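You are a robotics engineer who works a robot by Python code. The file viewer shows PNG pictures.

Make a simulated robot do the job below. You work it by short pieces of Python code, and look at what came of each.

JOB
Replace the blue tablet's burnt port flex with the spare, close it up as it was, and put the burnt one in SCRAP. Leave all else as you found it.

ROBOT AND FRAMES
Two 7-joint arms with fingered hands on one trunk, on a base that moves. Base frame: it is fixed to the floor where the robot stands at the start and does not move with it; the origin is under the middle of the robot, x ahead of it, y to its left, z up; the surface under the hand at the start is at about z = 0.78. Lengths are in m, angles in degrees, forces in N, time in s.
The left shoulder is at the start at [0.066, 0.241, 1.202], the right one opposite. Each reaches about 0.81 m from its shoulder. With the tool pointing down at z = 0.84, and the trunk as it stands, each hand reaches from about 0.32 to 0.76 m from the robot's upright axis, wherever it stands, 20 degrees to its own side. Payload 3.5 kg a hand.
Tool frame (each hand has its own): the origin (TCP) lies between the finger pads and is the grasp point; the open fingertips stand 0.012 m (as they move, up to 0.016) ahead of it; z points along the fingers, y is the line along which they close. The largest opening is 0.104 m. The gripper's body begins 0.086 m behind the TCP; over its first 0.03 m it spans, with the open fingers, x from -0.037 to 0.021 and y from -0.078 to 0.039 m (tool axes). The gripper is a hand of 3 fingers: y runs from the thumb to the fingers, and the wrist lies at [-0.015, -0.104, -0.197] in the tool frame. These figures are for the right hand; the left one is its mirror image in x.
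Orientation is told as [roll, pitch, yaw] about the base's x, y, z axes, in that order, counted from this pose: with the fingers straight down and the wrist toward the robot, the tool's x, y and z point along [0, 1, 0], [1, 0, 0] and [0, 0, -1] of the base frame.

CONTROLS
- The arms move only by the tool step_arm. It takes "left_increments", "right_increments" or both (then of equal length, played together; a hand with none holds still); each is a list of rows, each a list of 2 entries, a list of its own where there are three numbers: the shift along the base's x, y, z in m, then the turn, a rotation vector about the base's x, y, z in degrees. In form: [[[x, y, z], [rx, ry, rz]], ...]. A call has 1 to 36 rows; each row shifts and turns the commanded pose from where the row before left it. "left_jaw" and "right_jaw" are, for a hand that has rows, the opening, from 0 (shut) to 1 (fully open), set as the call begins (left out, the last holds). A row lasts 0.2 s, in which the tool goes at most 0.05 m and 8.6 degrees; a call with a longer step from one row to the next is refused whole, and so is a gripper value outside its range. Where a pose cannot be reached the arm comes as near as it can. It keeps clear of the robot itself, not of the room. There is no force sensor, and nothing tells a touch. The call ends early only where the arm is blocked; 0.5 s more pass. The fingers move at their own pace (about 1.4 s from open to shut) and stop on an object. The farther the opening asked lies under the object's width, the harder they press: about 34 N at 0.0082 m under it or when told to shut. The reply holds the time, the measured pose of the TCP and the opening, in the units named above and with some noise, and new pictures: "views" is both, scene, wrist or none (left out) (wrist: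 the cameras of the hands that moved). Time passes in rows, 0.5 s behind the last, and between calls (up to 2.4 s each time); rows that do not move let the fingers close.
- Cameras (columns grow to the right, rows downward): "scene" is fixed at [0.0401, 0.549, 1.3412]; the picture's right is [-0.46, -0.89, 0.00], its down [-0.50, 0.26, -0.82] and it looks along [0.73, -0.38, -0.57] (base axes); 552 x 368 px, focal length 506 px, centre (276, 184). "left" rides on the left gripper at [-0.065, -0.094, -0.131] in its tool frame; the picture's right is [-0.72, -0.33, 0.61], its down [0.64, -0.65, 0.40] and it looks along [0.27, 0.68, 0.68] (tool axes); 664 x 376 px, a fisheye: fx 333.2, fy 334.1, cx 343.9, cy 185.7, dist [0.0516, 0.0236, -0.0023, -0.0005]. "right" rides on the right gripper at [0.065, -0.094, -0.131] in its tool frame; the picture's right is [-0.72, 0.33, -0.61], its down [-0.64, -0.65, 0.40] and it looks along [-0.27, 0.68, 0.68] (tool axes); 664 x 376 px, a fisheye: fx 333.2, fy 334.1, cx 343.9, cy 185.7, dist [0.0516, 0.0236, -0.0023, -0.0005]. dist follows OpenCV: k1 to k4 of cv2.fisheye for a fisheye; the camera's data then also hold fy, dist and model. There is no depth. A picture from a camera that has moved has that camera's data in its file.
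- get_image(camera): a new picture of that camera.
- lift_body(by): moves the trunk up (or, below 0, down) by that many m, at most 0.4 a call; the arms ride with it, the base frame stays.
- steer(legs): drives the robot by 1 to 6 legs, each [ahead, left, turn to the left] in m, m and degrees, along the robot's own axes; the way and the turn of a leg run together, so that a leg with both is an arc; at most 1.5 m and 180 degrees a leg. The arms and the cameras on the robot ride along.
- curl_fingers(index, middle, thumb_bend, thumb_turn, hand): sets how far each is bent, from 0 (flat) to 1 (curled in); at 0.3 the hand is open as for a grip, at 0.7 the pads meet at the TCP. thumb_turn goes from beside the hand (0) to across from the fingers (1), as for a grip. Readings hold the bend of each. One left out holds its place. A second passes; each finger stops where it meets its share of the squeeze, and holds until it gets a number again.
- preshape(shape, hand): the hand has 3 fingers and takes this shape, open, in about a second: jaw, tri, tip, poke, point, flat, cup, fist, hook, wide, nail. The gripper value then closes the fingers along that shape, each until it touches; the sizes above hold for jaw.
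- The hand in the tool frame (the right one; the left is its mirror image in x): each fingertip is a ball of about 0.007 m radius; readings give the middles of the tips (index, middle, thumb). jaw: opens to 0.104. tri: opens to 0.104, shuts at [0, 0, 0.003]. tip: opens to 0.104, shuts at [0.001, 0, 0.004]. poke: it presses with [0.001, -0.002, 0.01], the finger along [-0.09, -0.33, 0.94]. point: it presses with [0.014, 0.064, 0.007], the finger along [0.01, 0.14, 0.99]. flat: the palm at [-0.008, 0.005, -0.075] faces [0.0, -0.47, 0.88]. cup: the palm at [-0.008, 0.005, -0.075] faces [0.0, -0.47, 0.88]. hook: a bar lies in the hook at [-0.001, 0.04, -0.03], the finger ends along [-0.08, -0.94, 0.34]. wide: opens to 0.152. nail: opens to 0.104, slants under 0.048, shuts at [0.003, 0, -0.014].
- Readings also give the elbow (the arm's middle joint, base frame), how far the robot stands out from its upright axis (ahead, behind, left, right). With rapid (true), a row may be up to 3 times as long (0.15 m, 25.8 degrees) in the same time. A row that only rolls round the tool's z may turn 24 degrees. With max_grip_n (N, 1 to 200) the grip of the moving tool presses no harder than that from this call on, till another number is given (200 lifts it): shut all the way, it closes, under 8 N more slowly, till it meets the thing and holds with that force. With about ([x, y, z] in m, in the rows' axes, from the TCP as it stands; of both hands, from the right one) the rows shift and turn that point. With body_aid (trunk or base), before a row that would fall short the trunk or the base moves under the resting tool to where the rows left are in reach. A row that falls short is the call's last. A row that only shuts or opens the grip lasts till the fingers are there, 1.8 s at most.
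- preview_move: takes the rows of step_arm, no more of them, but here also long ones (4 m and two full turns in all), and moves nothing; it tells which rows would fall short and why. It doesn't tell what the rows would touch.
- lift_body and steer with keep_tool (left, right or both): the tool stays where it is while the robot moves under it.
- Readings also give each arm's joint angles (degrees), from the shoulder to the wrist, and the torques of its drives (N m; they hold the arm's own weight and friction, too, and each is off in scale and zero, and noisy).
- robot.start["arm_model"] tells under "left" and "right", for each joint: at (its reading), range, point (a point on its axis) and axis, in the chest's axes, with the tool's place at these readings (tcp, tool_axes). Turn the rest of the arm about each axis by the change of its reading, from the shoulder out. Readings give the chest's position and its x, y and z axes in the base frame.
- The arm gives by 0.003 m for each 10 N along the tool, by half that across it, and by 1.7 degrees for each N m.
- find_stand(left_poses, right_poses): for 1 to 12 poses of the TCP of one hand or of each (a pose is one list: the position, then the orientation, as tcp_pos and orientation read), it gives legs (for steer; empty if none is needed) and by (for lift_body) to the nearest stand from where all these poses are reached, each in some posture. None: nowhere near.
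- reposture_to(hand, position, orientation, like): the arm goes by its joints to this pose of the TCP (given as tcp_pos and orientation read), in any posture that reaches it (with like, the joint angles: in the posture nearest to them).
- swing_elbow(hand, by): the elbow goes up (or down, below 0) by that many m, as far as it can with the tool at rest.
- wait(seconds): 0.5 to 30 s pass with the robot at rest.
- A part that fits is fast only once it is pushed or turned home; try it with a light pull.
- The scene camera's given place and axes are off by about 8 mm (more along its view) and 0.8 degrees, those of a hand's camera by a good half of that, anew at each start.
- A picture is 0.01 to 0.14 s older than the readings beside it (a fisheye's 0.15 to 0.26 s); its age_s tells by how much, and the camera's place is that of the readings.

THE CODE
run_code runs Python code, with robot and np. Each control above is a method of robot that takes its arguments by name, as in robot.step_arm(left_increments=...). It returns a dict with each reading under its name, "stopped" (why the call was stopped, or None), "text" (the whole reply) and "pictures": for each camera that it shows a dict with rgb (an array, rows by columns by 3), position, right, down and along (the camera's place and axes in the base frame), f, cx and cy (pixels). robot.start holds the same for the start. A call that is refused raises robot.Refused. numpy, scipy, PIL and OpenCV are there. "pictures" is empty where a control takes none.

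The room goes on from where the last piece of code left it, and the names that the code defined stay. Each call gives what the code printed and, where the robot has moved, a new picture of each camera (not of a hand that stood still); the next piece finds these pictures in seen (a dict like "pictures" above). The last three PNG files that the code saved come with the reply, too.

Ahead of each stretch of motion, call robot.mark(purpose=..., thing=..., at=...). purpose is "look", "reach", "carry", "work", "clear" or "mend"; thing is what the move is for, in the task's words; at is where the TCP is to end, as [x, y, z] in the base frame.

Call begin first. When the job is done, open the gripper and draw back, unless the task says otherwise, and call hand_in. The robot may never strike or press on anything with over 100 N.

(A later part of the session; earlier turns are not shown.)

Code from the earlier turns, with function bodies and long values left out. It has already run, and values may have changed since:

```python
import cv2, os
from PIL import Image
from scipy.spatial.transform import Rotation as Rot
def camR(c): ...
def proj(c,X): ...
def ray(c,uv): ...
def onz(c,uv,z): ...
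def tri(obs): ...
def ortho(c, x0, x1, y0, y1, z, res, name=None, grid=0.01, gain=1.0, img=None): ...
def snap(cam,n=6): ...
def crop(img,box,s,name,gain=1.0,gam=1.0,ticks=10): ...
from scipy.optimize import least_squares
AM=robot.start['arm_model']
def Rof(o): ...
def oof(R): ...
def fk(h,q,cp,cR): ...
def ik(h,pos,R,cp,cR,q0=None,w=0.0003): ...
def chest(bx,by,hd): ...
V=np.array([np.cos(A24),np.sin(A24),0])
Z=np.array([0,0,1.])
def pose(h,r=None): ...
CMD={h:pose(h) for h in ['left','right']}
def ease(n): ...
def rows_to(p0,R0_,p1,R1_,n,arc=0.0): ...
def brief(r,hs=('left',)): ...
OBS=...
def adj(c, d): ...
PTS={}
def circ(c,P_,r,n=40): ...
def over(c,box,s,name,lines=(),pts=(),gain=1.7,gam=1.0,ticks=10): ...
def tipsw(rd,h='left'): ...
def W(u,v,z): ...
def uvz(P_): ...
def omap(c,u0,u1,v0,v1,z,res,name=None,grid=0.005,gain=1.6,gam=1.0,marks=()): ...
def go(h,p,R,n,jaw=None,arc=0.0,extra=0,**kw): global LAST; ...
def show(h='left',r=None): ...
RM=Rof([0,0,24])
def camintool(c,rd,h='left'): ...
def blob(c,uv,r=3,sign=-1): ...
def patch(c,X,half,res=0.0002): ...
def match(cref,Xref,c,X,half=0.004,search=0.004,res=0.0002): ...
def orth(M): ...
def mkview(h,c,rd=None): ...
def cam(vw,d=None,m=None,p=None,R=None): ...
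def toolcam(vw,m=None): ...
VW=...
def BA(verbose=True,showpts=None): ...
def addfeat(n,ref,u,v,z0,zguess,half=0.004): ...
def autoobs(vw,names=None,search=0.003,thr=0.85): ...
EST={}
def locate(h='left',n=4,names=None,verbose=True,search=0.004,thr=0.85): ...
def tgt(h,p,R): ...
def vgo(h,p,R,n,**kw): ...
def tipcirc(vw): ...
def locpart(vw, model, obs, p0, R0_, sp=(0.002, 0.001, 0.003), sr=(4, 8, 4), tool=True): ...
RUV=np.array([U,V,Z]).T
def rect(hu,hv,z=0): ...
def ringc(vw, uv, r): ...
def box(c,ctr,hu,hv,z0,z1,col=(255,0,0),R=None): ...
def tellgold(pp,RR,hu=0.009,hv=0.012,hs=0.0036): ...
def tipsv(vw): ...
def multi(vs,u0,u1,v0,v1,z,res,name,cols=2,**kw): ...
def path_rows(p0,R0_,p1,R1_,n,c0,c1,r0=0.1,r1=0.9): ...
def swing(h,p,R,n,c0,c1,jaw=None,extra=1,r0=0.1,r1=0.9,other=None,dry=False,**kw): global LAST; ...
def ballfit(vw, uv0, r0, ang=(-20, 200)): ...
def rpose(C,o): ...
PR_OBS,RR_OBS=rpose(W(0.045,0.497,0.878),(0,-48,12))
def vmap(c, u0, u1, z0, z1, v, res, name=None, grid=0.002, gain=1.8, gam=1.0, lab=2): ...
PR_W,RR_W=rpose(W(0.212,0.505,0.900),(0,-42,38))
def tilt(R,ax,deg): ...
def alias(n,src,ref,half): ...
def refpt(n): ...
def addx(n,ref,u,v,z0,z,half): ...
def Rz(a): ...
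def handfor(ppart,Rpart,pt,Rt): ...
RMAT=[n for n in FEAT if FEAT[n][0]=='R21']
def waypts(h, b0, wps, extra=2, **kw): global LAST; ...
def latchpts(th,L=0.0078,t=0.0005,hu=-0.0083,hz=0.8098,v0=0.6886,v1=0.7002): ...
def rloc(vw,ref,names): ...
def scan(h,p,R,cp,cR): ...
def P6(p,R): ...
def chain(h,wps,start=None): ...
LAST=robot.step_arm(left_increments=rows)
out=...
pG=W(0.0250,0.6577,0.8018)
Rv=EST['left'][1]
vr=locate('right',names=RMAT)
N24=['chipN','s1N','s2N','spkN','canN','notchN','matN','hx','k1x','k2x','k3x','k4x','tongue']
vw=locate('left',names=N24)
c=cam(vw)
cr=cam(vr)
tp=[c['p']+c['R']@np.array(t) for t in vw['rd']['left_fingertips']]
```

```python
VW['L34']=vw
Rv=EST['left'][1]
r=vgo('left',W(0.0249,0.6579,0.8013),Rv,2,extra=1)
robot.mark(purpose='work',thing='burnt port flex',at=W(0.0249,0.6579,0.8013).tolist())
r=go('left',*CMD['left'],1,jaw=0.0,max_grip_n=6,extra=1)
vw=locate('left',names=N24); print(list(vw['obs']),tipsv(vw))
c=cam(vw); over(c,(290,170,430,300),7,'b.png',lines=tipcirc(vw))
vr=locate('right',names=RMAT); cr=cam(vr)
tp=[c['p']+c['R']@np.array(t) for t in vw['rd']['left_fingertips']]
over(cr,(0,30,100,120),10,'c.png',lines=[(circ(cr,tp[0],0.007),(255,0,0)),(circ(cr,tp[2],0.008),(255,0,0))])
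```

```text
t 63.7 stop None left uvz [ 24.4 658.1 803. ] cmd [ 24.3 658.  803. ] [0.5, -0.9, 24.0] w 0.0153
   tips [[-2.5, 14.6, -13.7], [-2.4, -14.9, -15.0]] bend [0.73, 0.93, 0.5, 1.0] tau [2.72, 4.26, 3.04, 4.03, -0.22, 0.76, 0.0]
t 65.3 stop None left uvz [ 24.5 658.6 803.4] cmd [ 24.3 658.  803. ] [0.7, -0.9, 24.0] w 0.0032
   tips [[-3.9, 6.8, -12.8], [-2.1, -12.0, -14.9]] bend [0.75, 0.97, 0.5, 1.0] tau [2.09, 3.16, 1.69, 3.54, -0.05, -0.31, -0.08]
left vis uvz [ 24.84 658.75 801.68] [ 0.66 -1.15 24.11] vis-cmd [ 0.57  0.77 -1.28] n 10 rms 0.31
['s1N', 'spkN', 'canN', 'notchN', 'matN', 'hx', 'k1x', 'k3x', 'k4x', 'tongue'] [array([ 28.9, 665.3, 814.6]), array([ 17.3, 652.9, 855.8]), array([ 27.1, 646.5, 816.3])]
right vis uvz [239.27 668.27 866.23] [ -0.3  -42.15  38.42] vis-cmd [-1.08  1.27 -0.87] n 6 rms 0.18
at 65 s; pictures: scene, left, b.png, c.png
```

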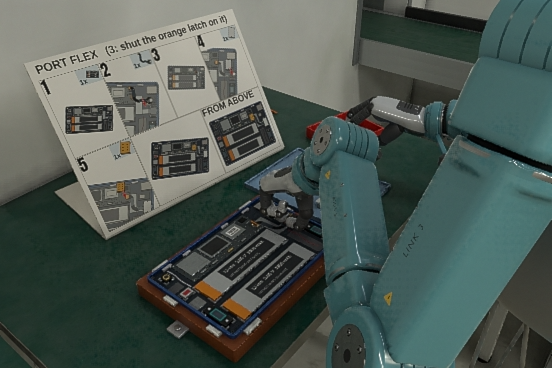

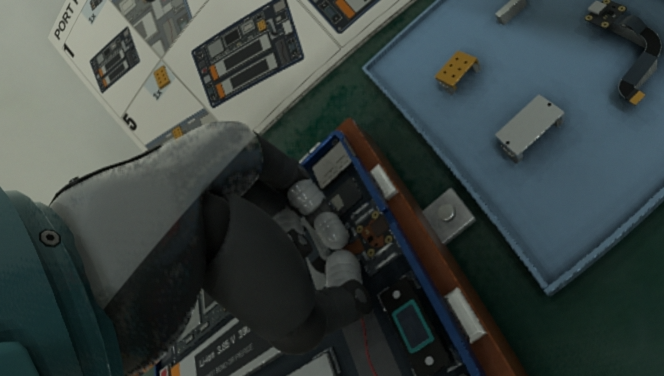

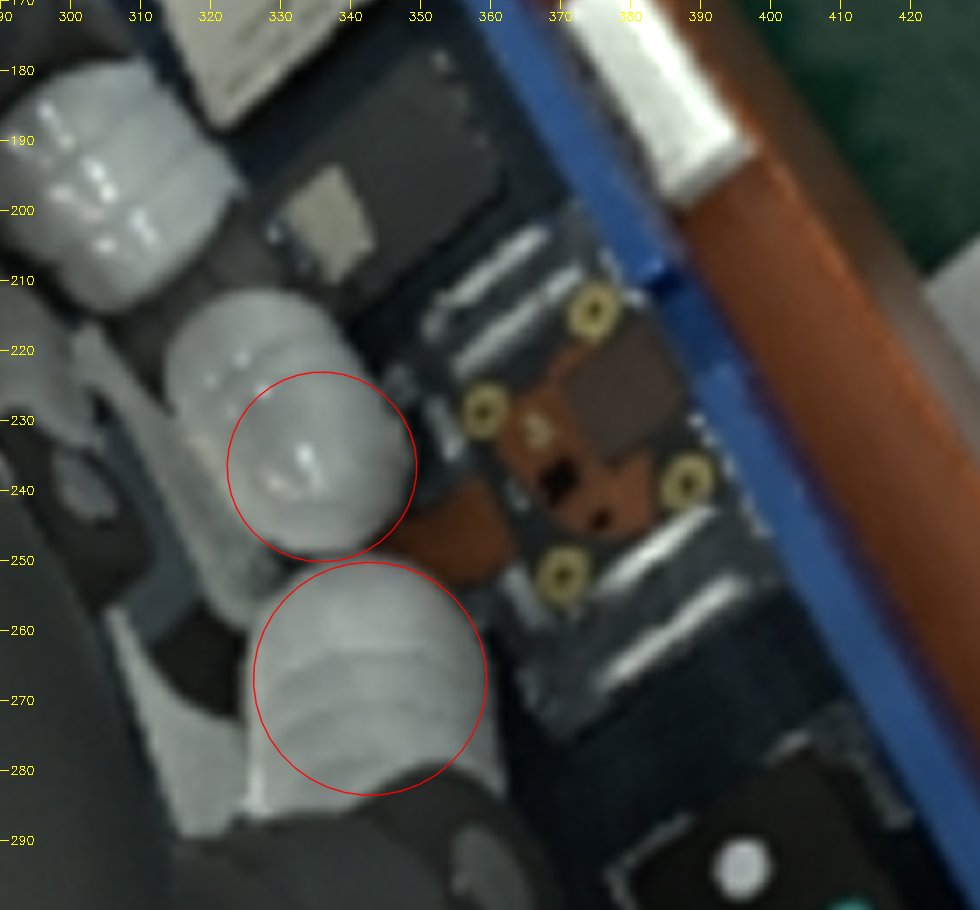

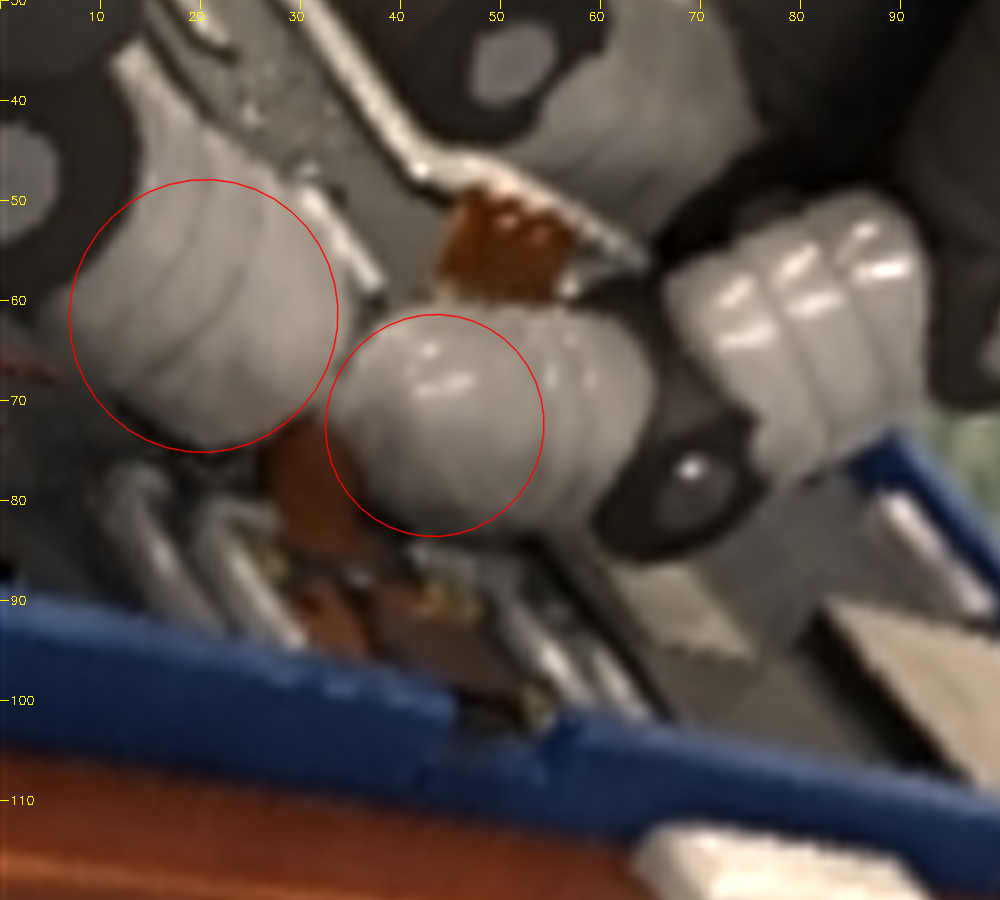

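```python
VW['L35']=vw; OLD_GRIP=(c['p'].copy(),c['R'].copy())
p,R=CMD['left']
robot.mark(purpose='work',thing='burnt port flex',at=(p+Z*0.008).tolist())
r=go('left',p+Z*0.008,R,4,extra=2)
vw=locate('left',names=N24); print(list(vw['obs']),tipsv(vw))
c=cam(vw); over(c,(290,170,430,300),7,'b.png',lines=tipcirc(vw))
vr=locate('right',names=RMAT); cr=cam(vr)
over(cr,(0,30,100,120),10,'c.png')
```

```text
t 66.9 stop None left uvz [ 24.4 660.5 811.2] cmd [ 24.3 658.  811. ] [0.8, -0.9, 24.0] w 0.0023
   tips [[-4.4, 5.5, -14.1], [-2.9, -11.9, -15.0]] bend [0.76, 0.99, 0.5, 1.0] tau [3.06, 3.59, 2.39, 4.04, -0.23, 0.42, -0.02]
left vis uvz [ 25.13 658.84 809.1 ] [ 0.67 -1.07 24.11] vis-cmd [ 0.86  0.85 -1.86] n 11 rms 0.16
['s1N', 'spkN', 'canN', 'notchN', 'matN', 'hx', 'k1x', 'k2x', 'k3x', 'k4x', 'tongue'] [array([ 29.7, 664.1, 823.2]), array([ 17.6, 654.9, 865.2]), array([ 28.2, 646.7, 823.8])]
right vis uvz [239.26 668.09 866.32] [ -0.3  -42.14  38.42] vis-cmd [-1.09  1.09 -0.78] n 6 rms 0.17
at 67 s; pictures: scene, left, b.png, c.png
```

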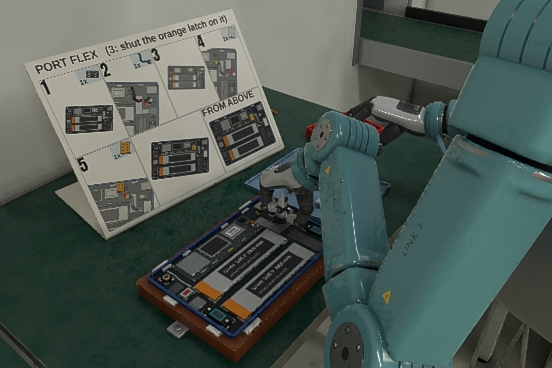

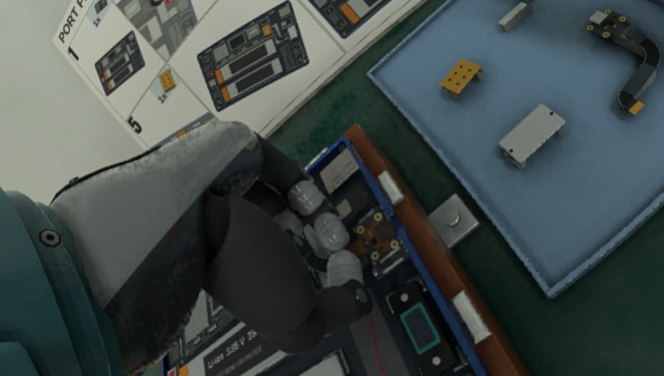

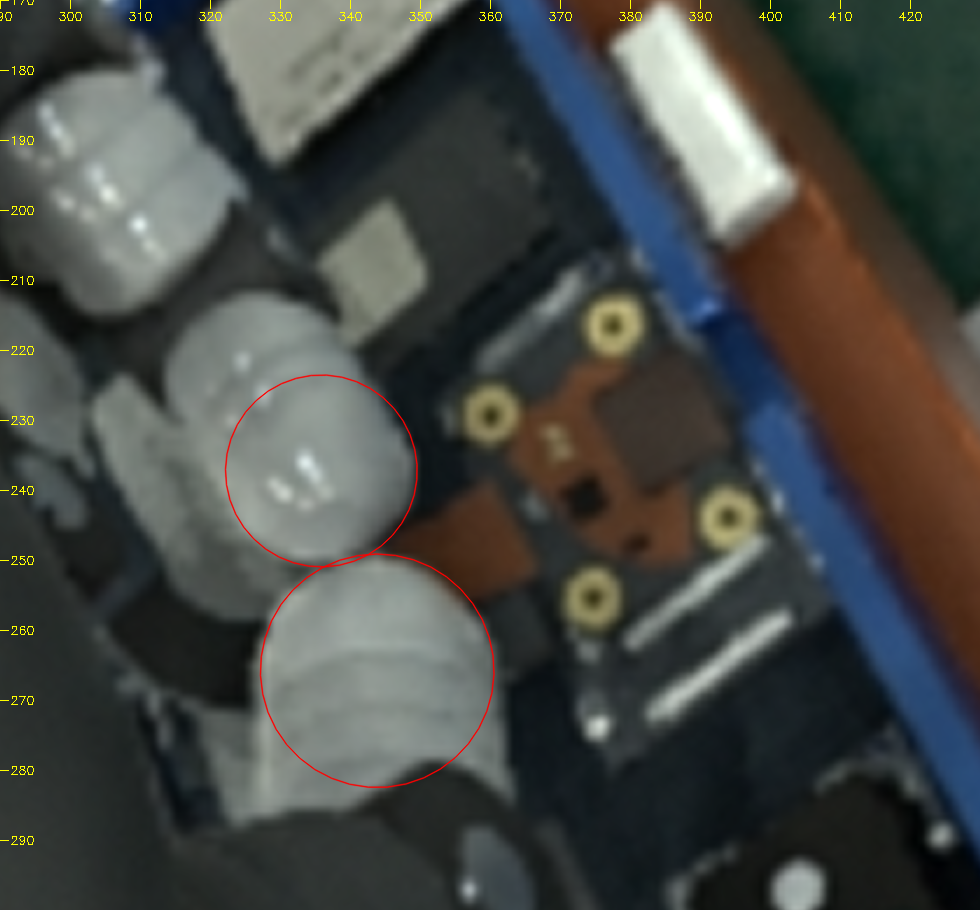

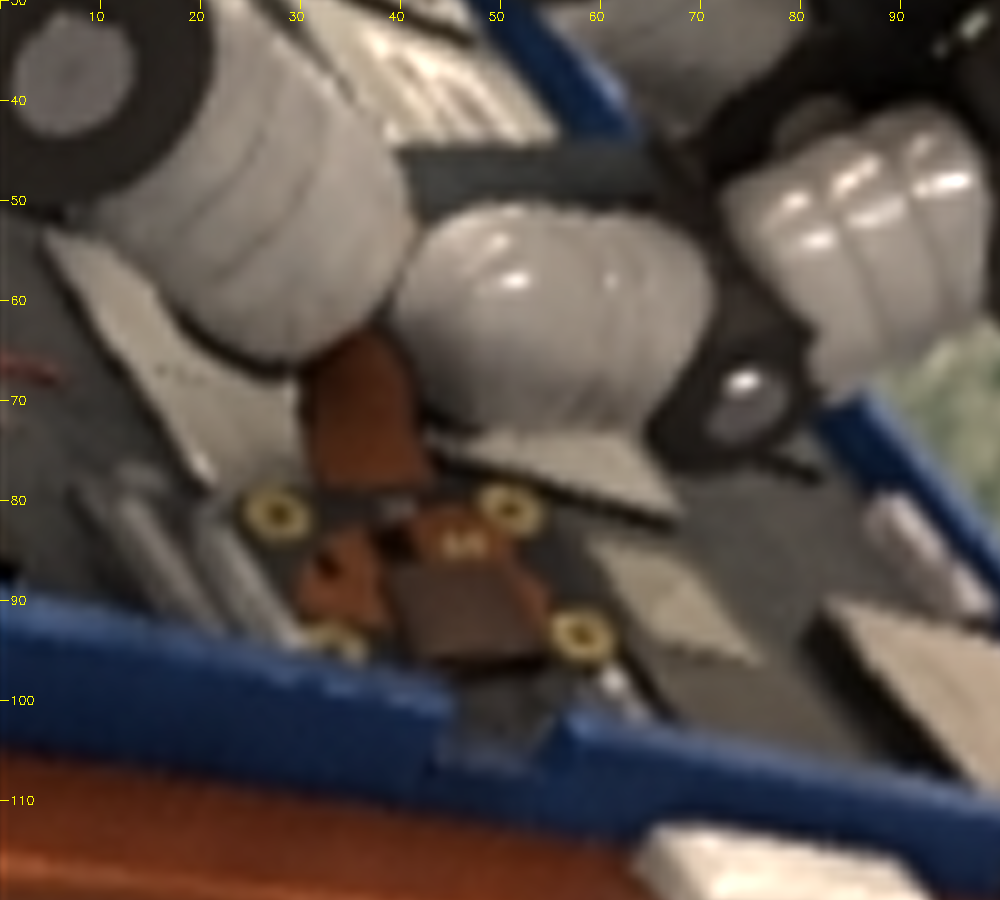

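```python
VW['L36']=vw; VW['R36']=vr
def ringy(vw,uv,r):
    im=np.asarray(vw['rgb'],float); g=np.clip(im[...,1]-im[...,2]-8,0,None)*(im[...,1]>0.8*im[...,0]); u,v=uv
    for _ in range(5):
        yy,xx=np.mgrid[int(v)-r-2:int(v)+r+3,int(u)-r-2:int(u)+r+3]; w=g[yy,xx]*np.clip(r+0.5-np.hypot(xx-u,yy-v),0,1); w=np.clip(w-0.2*w.max(),0,None)
        u,v=(w*xx).sum()/w.sum(),(w*yy).sum()/w.sum()
    return np.array([u,v])
oL={k:ringy(vw,q,5) for k,q in dict(o1=(377.5,216.5),o2=(394,244),o3=(360,229),o4=(374.5,255.5)).items()}
oR={k:ringy(vr,q,4) for k,q in dict(o1=(58,93.5),o3=(51,81),o4=(28,81.5)).items()}
print(oL,oR)
for k in oR:
    X,e=tri([(c,oL[k]),(cr,oR[k])]); print(k,(uvz(X)*1000).round(1),e)
FC=np.mean([PTS[k] for k in ['o1','o2','o3','o4']],0)
FM={k:RUV.T@(PTS[k]-FC) for k in ['o1','o2','o3','o4']}; print(FM, RUV)
pp,RR=locpart(vw,FM,oL,FC+Z*0.005,RUV,sp=(0.004,0.004,0.006),sr=(30,30,30),tool=False)
print((uvz(pp)*1000).round(1),[uvz(RR[:,i]).round(3) for i in range(3)])
Image.fromarray(np.clip(vr['rgb']*1.4,0,255).astype(np.uint8)).resize((1328,752),Image.BICUBIC).save('a.png')
over(cr,(0,0,130,120),8,'c.png')
```

```text
{'o1': array([377.6012, 216.5981]), 'o2': array([393.8134, 244.1565]), 'o3': array([360.3539, 228.9578]), 'o4': array([374.5476, 255.4254])} {'o1': array([58.2768, 93.6777]), 'o3': array([51.5292, 80.544 ]), 'o4': array([27.631 , 81.2386])}
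o1 [ 51.8 664.1 814.5] [array([-0. , -0.1]), array([-0.1, -0. ])]
o3 [ 41.2 663.4 816.7] [array([-0. , -0.1]), array([-0.1, -0. ])]
o4 [ 39.7 648.7 811.4] [array([0. , 0.1]), array([0.1, 0. ])]
{'o1': array([0.0056, 0.0084, 0.    ]), 'o2': array([ 0.0056, -0.0083, -0.    ]), 'o3': array([-0.0057,  0.0078, -0.    ]), 'o4': array([-0.0056, -0.0079,  0.    ])} [[ 0.4067  0.9135  0.    ]
 [-0.9135  0.4067  0.    ]
 [ 0.      0.      1.    ]]
part p [618.2  225.24 812.61] rot [ 13.9 -13.7  -3.2] rms 0.13 sd [1.8 1.7 0.6] [0.5 0.6 1. ]
[ 45.7 656.4 812.6] [array([ 0.991, -0.035, -0.13 ]), array([0.074, 0.949, 0.307]), array([ 0.113, -0.314,  0.943])]
at 67 s; pictures: a.png, c.png
```

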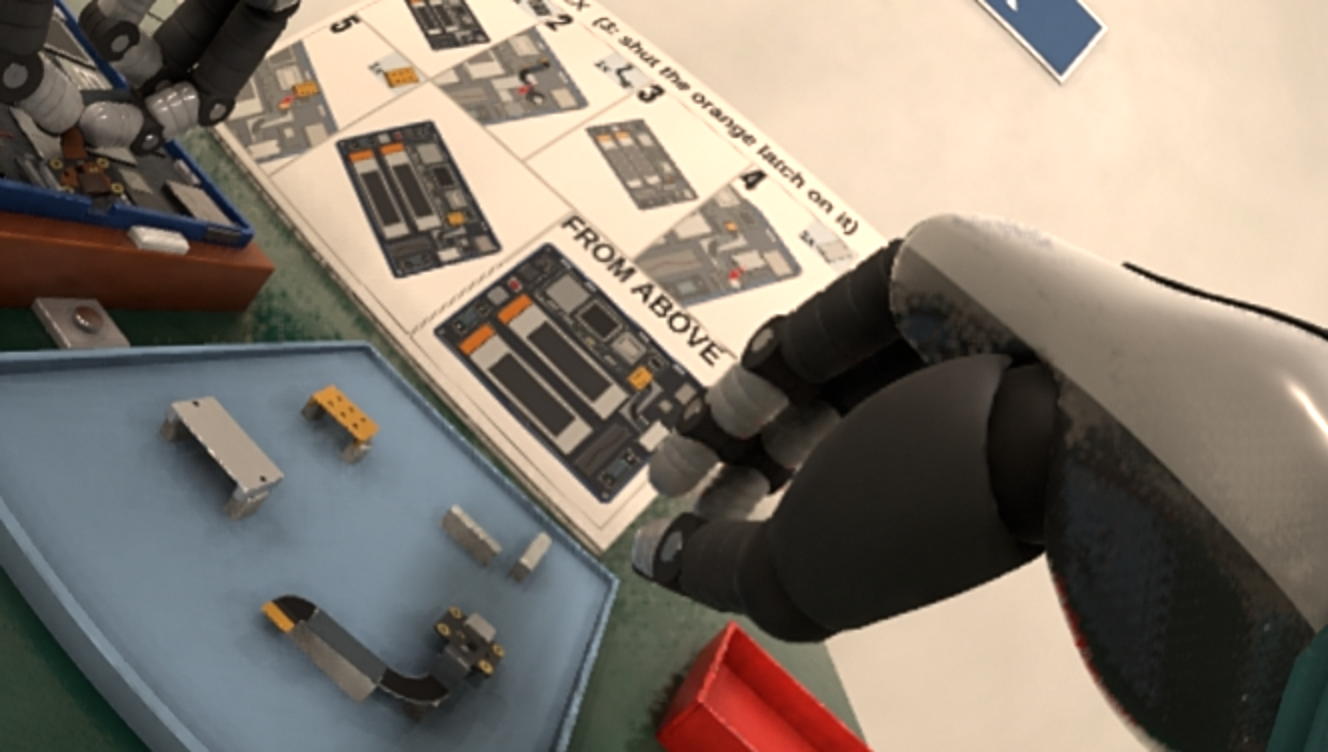

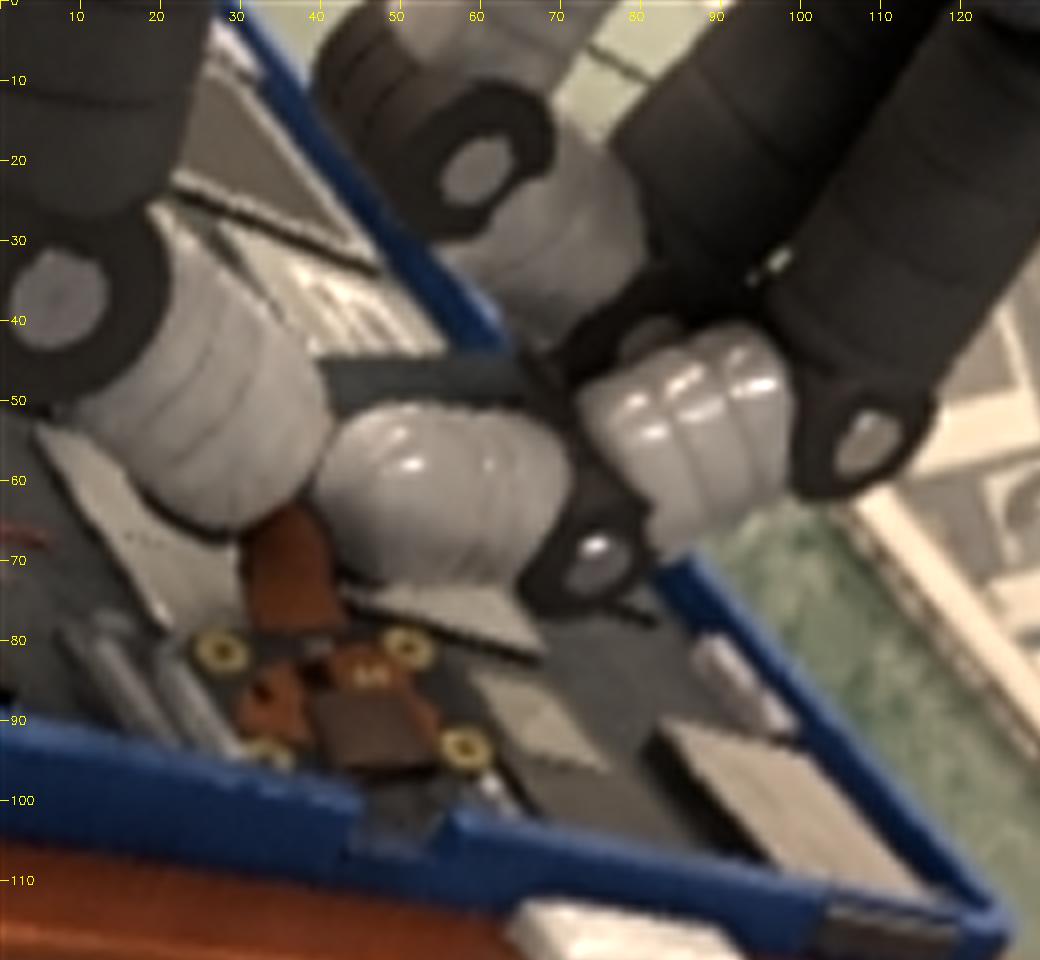

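```python
print({k:v for k,v in LAST.items() if k not in('text','pictures')})
print({k:(uvz(PTS[k])*1000).round(1).tolist() for k in ['barL','barS','k1','k2','k3','k4','port','tongue','ra','rb','rc','rd']})
```

```text
{'stopped': None, 'time': 66.9, 'left_tcp_pos': [0.6133, 0.2463, 0.8112], 'left_orientation': [0.8, -0.9, 24.0], 'left_gripper_width': 0.0023, 'left_shape': 'nail', 'left_bend': [0.76, 0.99, 0.5, 1.0], 'left_fingertips': [[-0.0044, 0.0055, -0.0141], [0.0082, -0.0029, -0.0561], [-0.0029, -0.0119, -0.015]], 'left_joint angles': [0.8, 25.9, -12.5, 126.9, -3.4, -86.5, 45.7], 'left_joint torques': [3.06, 3.59, 2.39, 4.04, -0.23, 0.42, -0.02], 'left_elbow': [0.2633, 0.3232, 0.9232], 'right_tcp_pos': [0.7073, 0.0521, 0.8657], 'right_orientation': [-0.2, -42.0, 38.2], 'right_gripper_width': 0.0059, 'right_shape': 'jaw', 'right_bend': [0.68, 0.68, 0.68, 1.0], 'right_fingertips': [[0.0065, 0.0095, 0.0033], [-0.0114, 0.0104, 0.0038], [-0.0004, -0.0114, 0.0035]], 'right_joint angles': [62.5, 18.3, -99.4, 96.1, -35.1, -46.3, 99.7], 'right_joint torques': [14.95, -1.47, 4.98, 2.72, -0.45, -0.13, 0.1], 'right_elbow': [0.5057, -0.3512, 1.0295], "left joints allow a turn about the tool's z of": [250.0, -70.0], 'trunk travel left (down, up)': [-0.299, 0.455], 'robot x, y, heading': [0.1999, -0.0456, -0.1], 'stands out': [0.537, 0.24, 0.434, 0.369], 'chest position': [0.2467, -0.0438, 1.2043], 'chest axes': [[0.9917, 0.0, -0.1287], [0.0, 1.0, 0.0], [0.1287, 0.0, 0.9917]]}
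{'barL': [223.3, 761.4, 791.2], 'barS': [200.3, 737.6, 791.2], 'k1': [214.4, 682.1, 792.3], 'k2': [231.0, 682.0, 792.3], 'k3': [214.9, 671.0, 792.3], 'k4': [230.5, 670.9, 792.3], 'port': [222.7, 681.7, 794.5], 'tongue': [185.1, 627.7, 791.8], 'ra': [128.3, 722.9, 790.8], 'rb': [150.3, 722.6, 791.5], 'rc': [124.4, 655.1, 791.3], 'rd': [153.4, 654.8, 791.3]}
at 67 s; pictures: none, as the robot has not moved
```

```python
cp=np.array(LAST['chest position']); cR=np.array(LAST['chest axes']).T
R114=Rof([0,0,114])
qL=np.array(LAST['left_joint angles']); qR=np.array(LAST['right_joint angles'])
print('now L',[(uvz(x)*1000).round(0).tolist() for x in fk('left',qL,cp,cR)[2]])
print('now R',[(uvz(x)*1000).round(0).tolist() for x in fk('right',qR,cp,cR)[2]])
print(AM['left']['range'])
for nm,P_ in (('park',W(0.200,0.704,0.780)),('spare',W(0.2229,0.656,0.787))):
    q=qL.copy()
    for s in np.linspace(0,1,10)[1:]:
        Ps=CMD['left'][0]*(1-s)+P_*s+Z*0.04*np.sin(np.pi*s)
        q,e,J=ik('left',Ps,Rof([0,0,24+90*s]),cp,cR,q0=q,w=0.001)
    print(nm,q.round(),round(e,4),[(uvz(x)*1000).round(0).tolist() for x in J])
    print(scan('left',P_,R114,cp,cR))
print((uvz(PR_W)*1000).round(),oof(RR_W),(uvz(PR_OBS)*1000).round(),oof(RR_OBS))
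```

```text
now L [[-10.0, 296.0, 1202.0], [-71.0, 323.0, 1202.0], [-111.0, 331.0, 1121.0], [-188.0, 372.0, 926.0], [-124.0, 439.0, 935.0], [12.0, 551.0, 1006.0], [11.0, 584.0, 962.0]]
now R [[307.0, 155.0, 1202.0], [368.0, 128.0, 1202.0], [423.0, 181.0, 1153.0], [528.0, 319.0, 1029.0], [467.0, 379.0, 990.0], [306.0, 466.0, 943.0], [293.0, 519.0, 932.0]]
[[-66.0, 170.0], [-23.0, 147.0], [-147.0, 147.0], [2.0, 144.0], [-164.0, 164.0], [-115.0, 115.0], [-172.0, 172.0]]
park [  75.   -3.  -96.   35.   65. -103.  157.] 0.0 [[-10.0, 296.0, 1202.0], [-71.0, 323.0, 1202.0], [-33.0, 398.0, 1167.0], [82.0, 556.0, 1083.0], [144.0, 616.0, 1046.0], [304.0, 689.0, 977.0], [271.0, 689.0, 933.0]]
margin 12 err 0.0000 q [  75.   -3.  -96.   35.   65. -103.  157.] elbow [0.54 0.15 1.08]
spare [  48.  -23.  -10.   44.  -38. -115.  130.] 0.0069 [[-10.0, 296.0, 1202.0], [-71.0, 323.0, 1202.0], [-17.0, 359.0, 1139.0], [122.0, 458.0, 1011.0], [191.0, 515.0, 982.0], [329.0, 644.0, 980.0], [296.0, 645.0, 936.0]]
margin 3 err 0.0000 q [  78.   -3. -105.   48.   77. -103.  169.] elbow [0.55 0.15 1.1 ]
[240. 667. 867.] [ -0. -42.  38.] [142. 632. 861.] [  0. -48.  12.]
at 67 s; pictures: none, as the robot has not moved
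```

```python
def camat(h,p,R,vw): return cam(vw,p=p,R=R)
PR_B=PR_W-V*0.095; RR_B=RR_W
cc=camat('right',PR_B,RR_B,vr)
for nm,X in dict(hump=W(.2229,.6585,.795),park=W(.2,.706,.788),seat=W(.045,.657,.808),conn=W(-.004,.695,.808),k3=PTS['k3'],tongue=PTS['tongue']).items(): print(nm,proj(cc,X)[0].round(), round(np.linalg.norm(X-cc['position']),3))
# park: nails 1.3 mm over the mat floor, as they were over the pad
pPark=W(0.200,0.703,0.7845-0.8073+0.8030)
swing('left',pPark+Z*0.014,R114,22,Z*0.075,Z*0.07,r0=0.12,r1=0.9,other=('right',PR_B,RR_B,-V*0.06,V*0.001),dry=True)
```

```text
hump [267. 274.] 0.27
park [255. 246.] 0.317
seat [127. 114.] 0.312
conn [122.  89.] 0.369
k3 [261. 265.] 0.283
tongue [214. 254.] 0.245
left_increments [[24, 658, 815], [25, 658, 820], [27, 659, 827], [31, 660, 833], [36, 661, 840], [44, 663, 846], [54, 666, 851], [66, 669, 855], [80, 672, 857], [96, 676, 858], [112, 680, 857], [128, 685, 854], [144, 689, 850], [158, 692, 845], [170, 695, 838], [180, 698, 831], [188, 700, 824], [194, 701, 816], [197, 702, 810], [199, 703, 803], [200, 703, 798], [200, 703, 794], [200, 703, 794]]
max 0.01703082218732505 6.129815746495247
right_increments [[240, 664, 867], [240, 659, 867], [240, 654, 867], [240, 647, 867], [240, 640, 867], [240, 633, 867], [240, 626, 867], [240, 618, 867], [240, 611, 867], [240, 604, 867], [240, 597, 867], [240, 592, 867], [240, 587, 867], [240, 583, 867], [240, 579, 867], [240, 577, 867], [240, 575, 867], [240, 574, 867], [240, 573, 867], [240, 572, 867], [240, 572, 867], [240, 572, 867], [240, 572, 867]]
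max 0.007547202264061446 0.0
every row is in reach
left fingertips at the last pose, as now bent (base frame): [[0.724, 0.11, 0.807], [0.717, 0.097, 0.849], [0.73, 0.093, 0.808]]
right fingertips at the last pose, as now bent (base frame): [[0.624, 0.024, 0.87], [0.634, 0.011, 0.87], [0.615, 0.009, 0.857]]
at 67 s; pictures: scene
```

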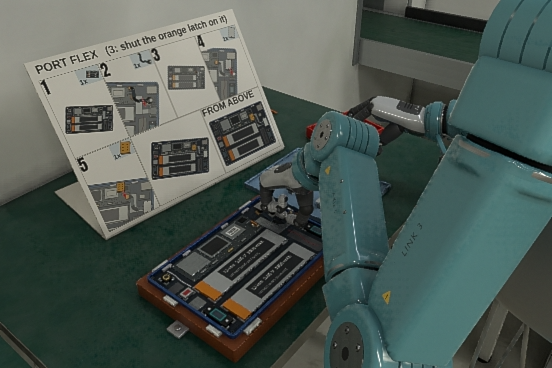

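```python
pPark=W(0.200,0.701,0.7845-0.8073+0.8030)
pHov=pPark+Z*0.014
rowsL=path_rows(*CMD['left'],pHov,R114,22,Z*0.075,Z*0.07,0.2,0.92)+[[[0,0,0],[0,0,0]]]*2
rowsR=path_rows(*CMD['right'],PR_B,RR_B,18,-V*0.03,V*0.03,0,1)+[[[0,0,0],[0,0,0]]]*2
def play(rl=None,rr=None,**kw):
    global LAST
    a={}
    if rl is not None: a['left_increments']=rl
    if rr is not None: a['right_increments']=rr
    LAST=robot.step_arm(**a,**kw)
    for h,rows in (('left',rl),('right',rr)):
        if rows is None: continue
        p,R=CMD[h]
        for d,w in rows: p=p+np.array(d); R=Rot.from_rotvec(w,degrees=True).as_matrix()@R
        CMD[h]=(p,R); show(h)
    return LAST
robot.mark(purpose='carry',thing='burnt port flex',at=pHov.tolist())
r=play(rowsL[:4])
vw=locate('left',names=N24); vr=locate('right',names=RMAT); VW['L37']=vw; VW['R37']=vr
c=cam(vw); cr=cam(vr)
over(c,(290,170,450,310),7,'b.png')
over(cr,(0,0,130,120),8,'c.png')
omap(c,0.15,0.27,0.60,0.79,0.7912,0.0002,'a.png',grid=0.01)
```

```text
t 68.0 stop None left uvz [ 30.9 658.7 832.2] cmd [ 30.7 659.6 833.1] [0.8, -0.9, 23.9] w 0.0007
   tips [[-4.8, 6.3, -13.3], [-2.2, -12.8, -15.5]] bend [0.75, 1.0, 0.5, 1.0] tau [3.59, 3.99, 2.98, 4.21, -0.2, 0.54, -0.03]
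left vis uvz [ 28.99 658.74 827.  ] [ 0.62 -1.08 24.04] vis-cmd [-1.75 -0.82 -6.1 ] n 12 rms 0.17
right vis uvz [239.23 667.98 866.4 ] [ -0.32 -42.16  38.47] vis-cmd [-1.12  0.98 -0.7 ] n 6 rms 0.18
at 68 s; pictures: scene, left, b.png, c.png, a.png
```

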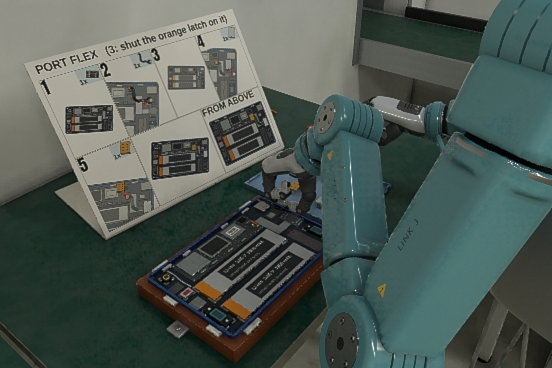

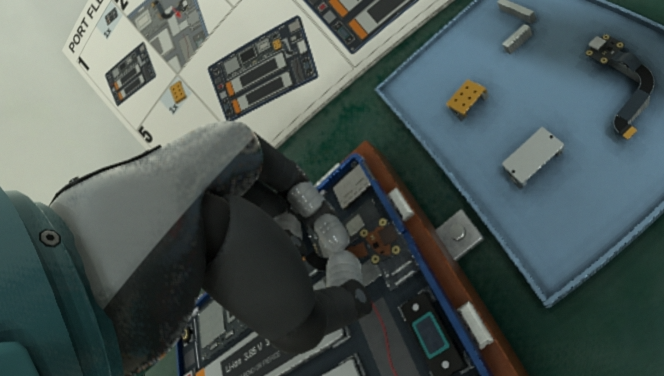

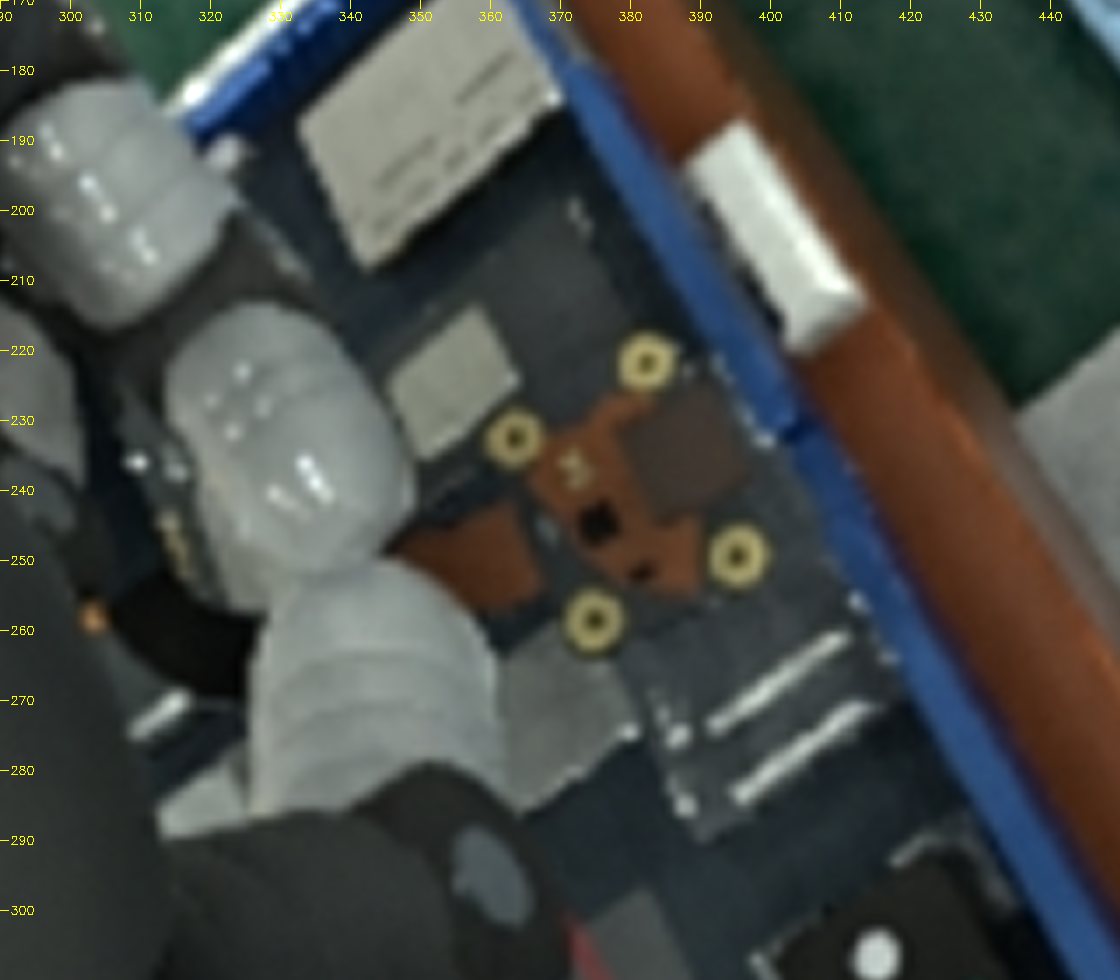

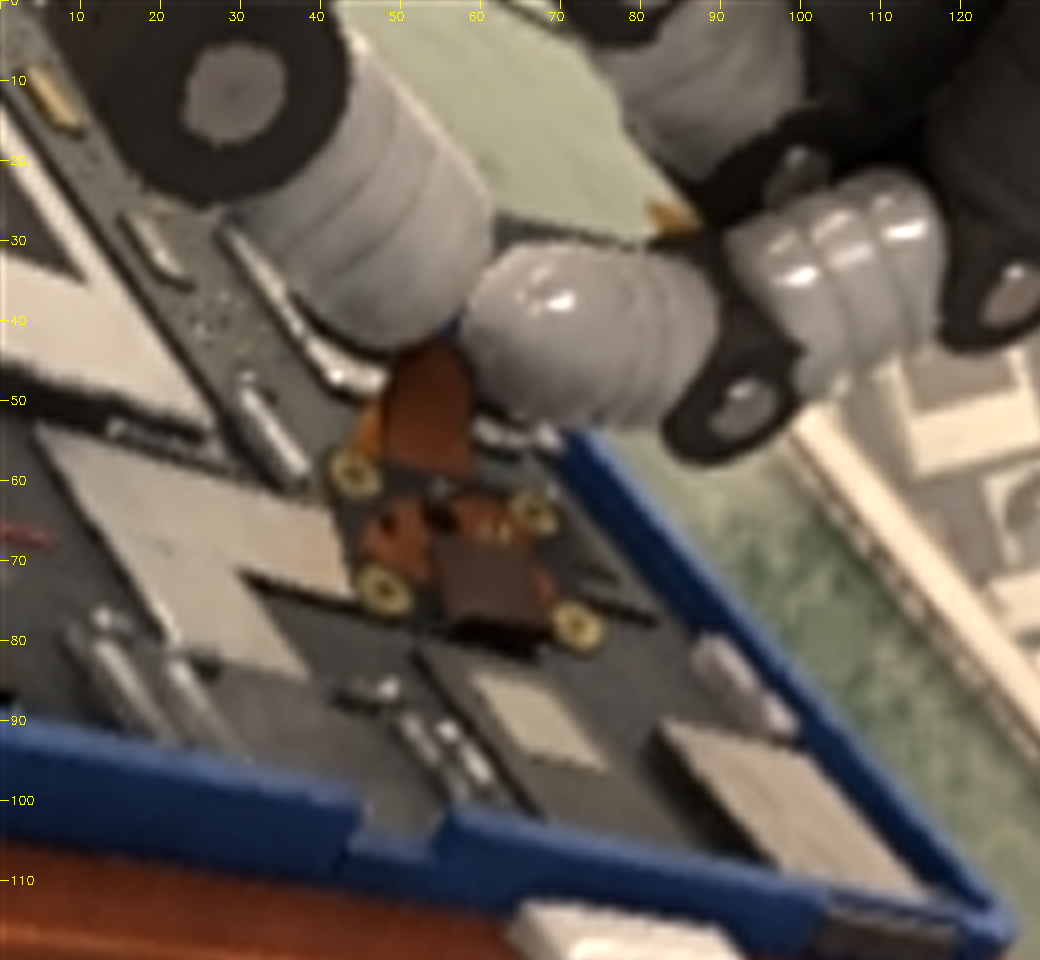

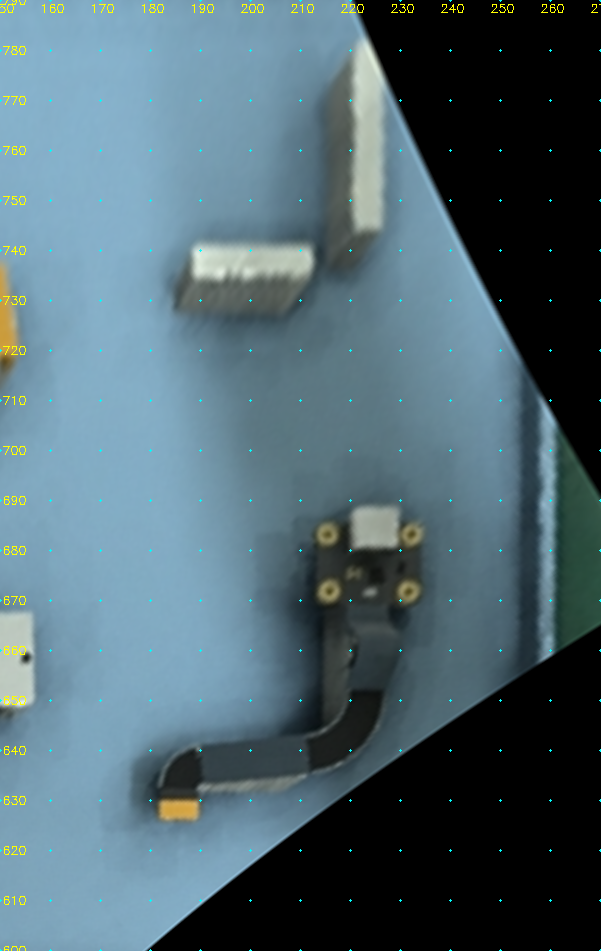

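```python
def flexpose(obsL,obsR,vw,vr,p0,R0_,model=None,verbose=True):
    model=model or FM
    cs=[(cam(v_),o) for v_,o in ((vw,obsL),(vr,obsR)) if o]
    def f(d):
        R=Rot.from_rotvec(d[:3]).as_matrix()@R0_
        return np.r_[np.concatenate([((proj(c_,p0+d[3:]+np.array([model[k] for k in o])@R.T)-np.array([o[k] for k in o]))/0.2).ravel() for c_,o in cs]),d[:3]/0.7,d[3:]/0.02]
    s=least_squares(f,np.zeros(6),x_scale=0.001); d=s.x; R=Rot.from_rotvec(d[:3]).as_matrix()@R0_; p=p0+d[3:]
    sd=np.sqrt(np.diag(np.linalg.inv(s.jac.T@s.jac)))
    if verbose: print('flex ctr',(uvz(p)*1000).round(2),'rot(u,v,z)',uvz(np.degrees(Rot.from_matrix(R@RUV.T).as_rotvec())).round(1),'rms %.2f'%np.sqrt(((s.fun[:-6]*0.2)**2).mean()),'sd',np.degrees(sd[:3]).round(1),(sd[3:]*1000).round(2))
    return p,R
vw=locate('left',names=N24,n=6); vr=locate('right',names=RMAT,n=6); VW['L37']=vw; VW['R37']=vr
c=cam(vw); cr=cam(vr)
oL={k:ringy(vw,q,5) for k,q in dict(o1=(382,222),o2=(395,249),o3=(363.5,232.5),o4=(375,258.5)).items()}
oR={k:ringy(vr,q,4) for k,q in dict(o1=(72,78),o2=(48,74),o3=(66.5,64),o4=(44,59)).items()}
print(oL,oR)
pf,Rf=flexpose(oL,oR,vw,vr,W(0.05,0.657,0.83),RUV)
FM['hump']=np.array([-0.018,0.0001,0.0032]); FM['tongue']=np.array([-0.0488,0.0375,-0.0005])
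for k in FM: print(k,(uvz(pf+Rf@FM[k])*1000).round(1),'tool',(c['R'].T@(pf+Rf@FM[k]-c['p'])*1000).round(1))
print(tipsv(vw), vw['rd']['left_fingertips'])
over(cr,(0,0,130,120),8,'c.png',pts=[(proj(cr,pf+Rf@FM[k])[0],(255,0,0)) for k in FM])
omap(c,0.0,0.075,0.62,0.72,0.8092,0.0001,'b.png')
```

```text
left vis uvz [ 28.99 658.74 827.  ] [ 0.62 -1.07 24.04] vis-cmd [-1.75 -0.82 -6.1 ] n 12 rms 0.17
right vis uvz [239.23 667.97 866.41] [ -0.32 -42.16  38.48] vis-cmd [-1.12  0.97 -0.69] n 6 rms 0.18
{'o1': array([382.2203, 221.9073]), 'o2': array([395.537, 249.395]), 'o3': array([363.6853, 232.6089]), 'o4': array([374.617 , 258.7898])} {'o1': array([72.3059, 78.2212]), 'o2': array([47.7872, 73.9284]), 'o3': array([67.2154, 63.9   ]), 'o4': array([43.9397, 59.345 ])}
flex ctr [ 49.15 654.61 828.9 ] rot(u,v,z) [10.4 15.5 -5.1] rms 0.41 sd [0.6 0.5 0.3] [0.06 0.09 0.08]
o1 [ 55.5 662.5 828.8] tool [-26.5   3.7  -2. ]
o2 [ 53.6 646.1 826. ] tool [-24.6 -12.7   0.5]
o3 [ 44.6 662.6 831.7] tool [-15.6   4.   -4.8]
o4 [ 42.9 647.3 829.1] tool [-13.9 -11.5  -2.5]
hump [ 32.7 655.3 836.9] tool [ -3.6  -3.3 -10. ]
tongue [  6.4 694.6 848. ] tool [ 22.8  36.2 -20. ]
[array([ 33.9, 664.8, 840.4]), array([ 22.2, 654.9, 885.3]), array([ 31.4, 645.7, 842.2])] [[-0.0048, 0.0063, -0.0133], [0.0074, -0.0027, -0.0583], [-0.0022, -0.0128, -0.0155]]
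at 68 s; pictures: c.png, b.png
```

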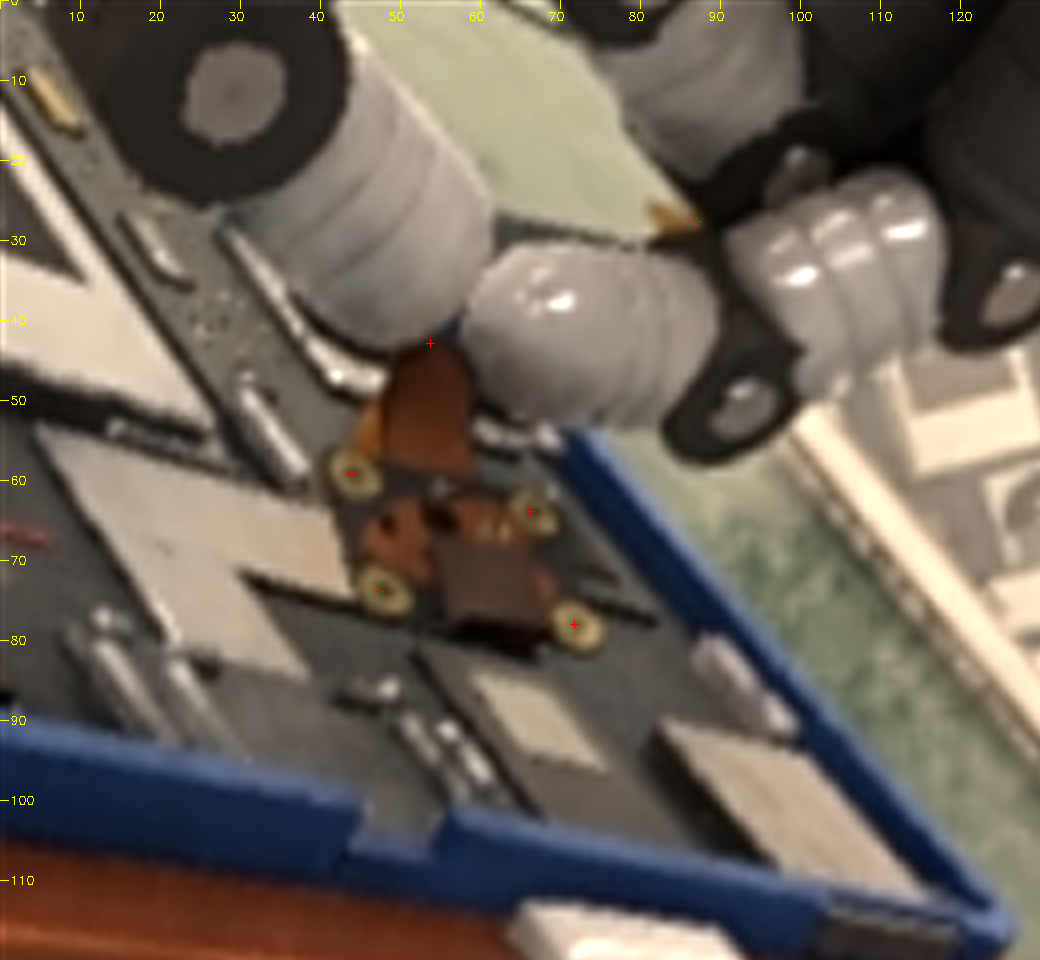

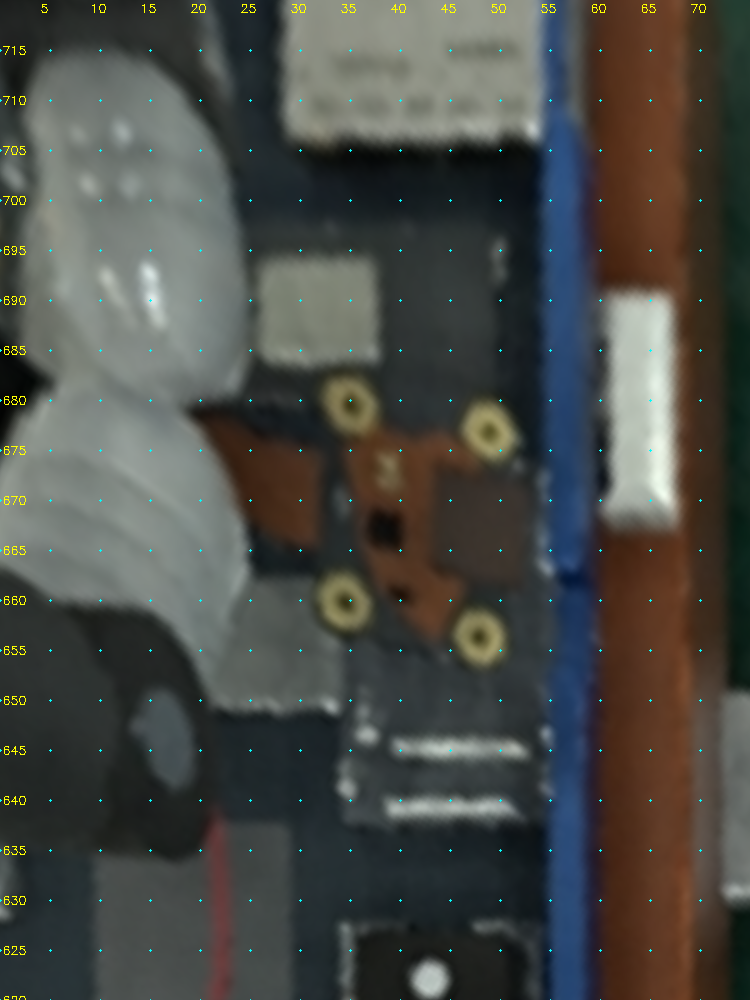

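```python
robot.mark(purpose='carry',thing='burnt port flex',at=pHov.tolist())
r=play(rowsL[4:],rowsR)
print(LAST['left_joint angles'],(uvz(LAST['left_elbow'])*1000).round())
vw=mkview('left',snap('left',5),LAST); vr=locate('right',names=RMAT,n=5)
Image.fromarray(np.clip(vw['rgb']*1.4,0,255).astype(np.uint8)).resize((1328,752),Image.BICUBIC).save('a.png')
crop(vr['rgb'],(170,170,330,310),7,'c.png',gain=1.5)
```

```text
t 74.7 stop None left uvz [200. 699. 793.] cmd [200.  701.  794.2] [0.1, 0.1, 113.8] w 0.0008
   tips [[-4.8, 6.3, -13.3], [-1.2, -11.5, -14.9]] bend [0.75, 1.0, 0.5, 1.0] tau [9.56, -0.77, 3.25, 1.18, -0.17, -0.76, 0.04]
t 74.7 stop None right uvz [240.8 571.4 866.5] cmd [240.3 572.  867.1] [-0.2, -42.0, 38.2] w 0.0059
   tips [[6.5, 9.5, 3.3], [-0.4, -11.4, 3.5]] bend [0.68, 0.68, 0.68, 1.0] tau [12.48, -0.91, 4.49, 3.42, -0.54, 0.0, 0.07]
[74.9, -0.4, -93.2, 41.8, 63.7, -106.2, 159.0] [  69.  564. 1087.]
few marks ['tonguer', 'portr']
right vis uvz [240.39 572.49 866.28] [ -0.18 -42.04  38.24] vis-cmd [ 0.04  0.49 -0.82] n 2 rms 0.00
at 75 s; pictures: scene, right, left, a.png, c.png
```

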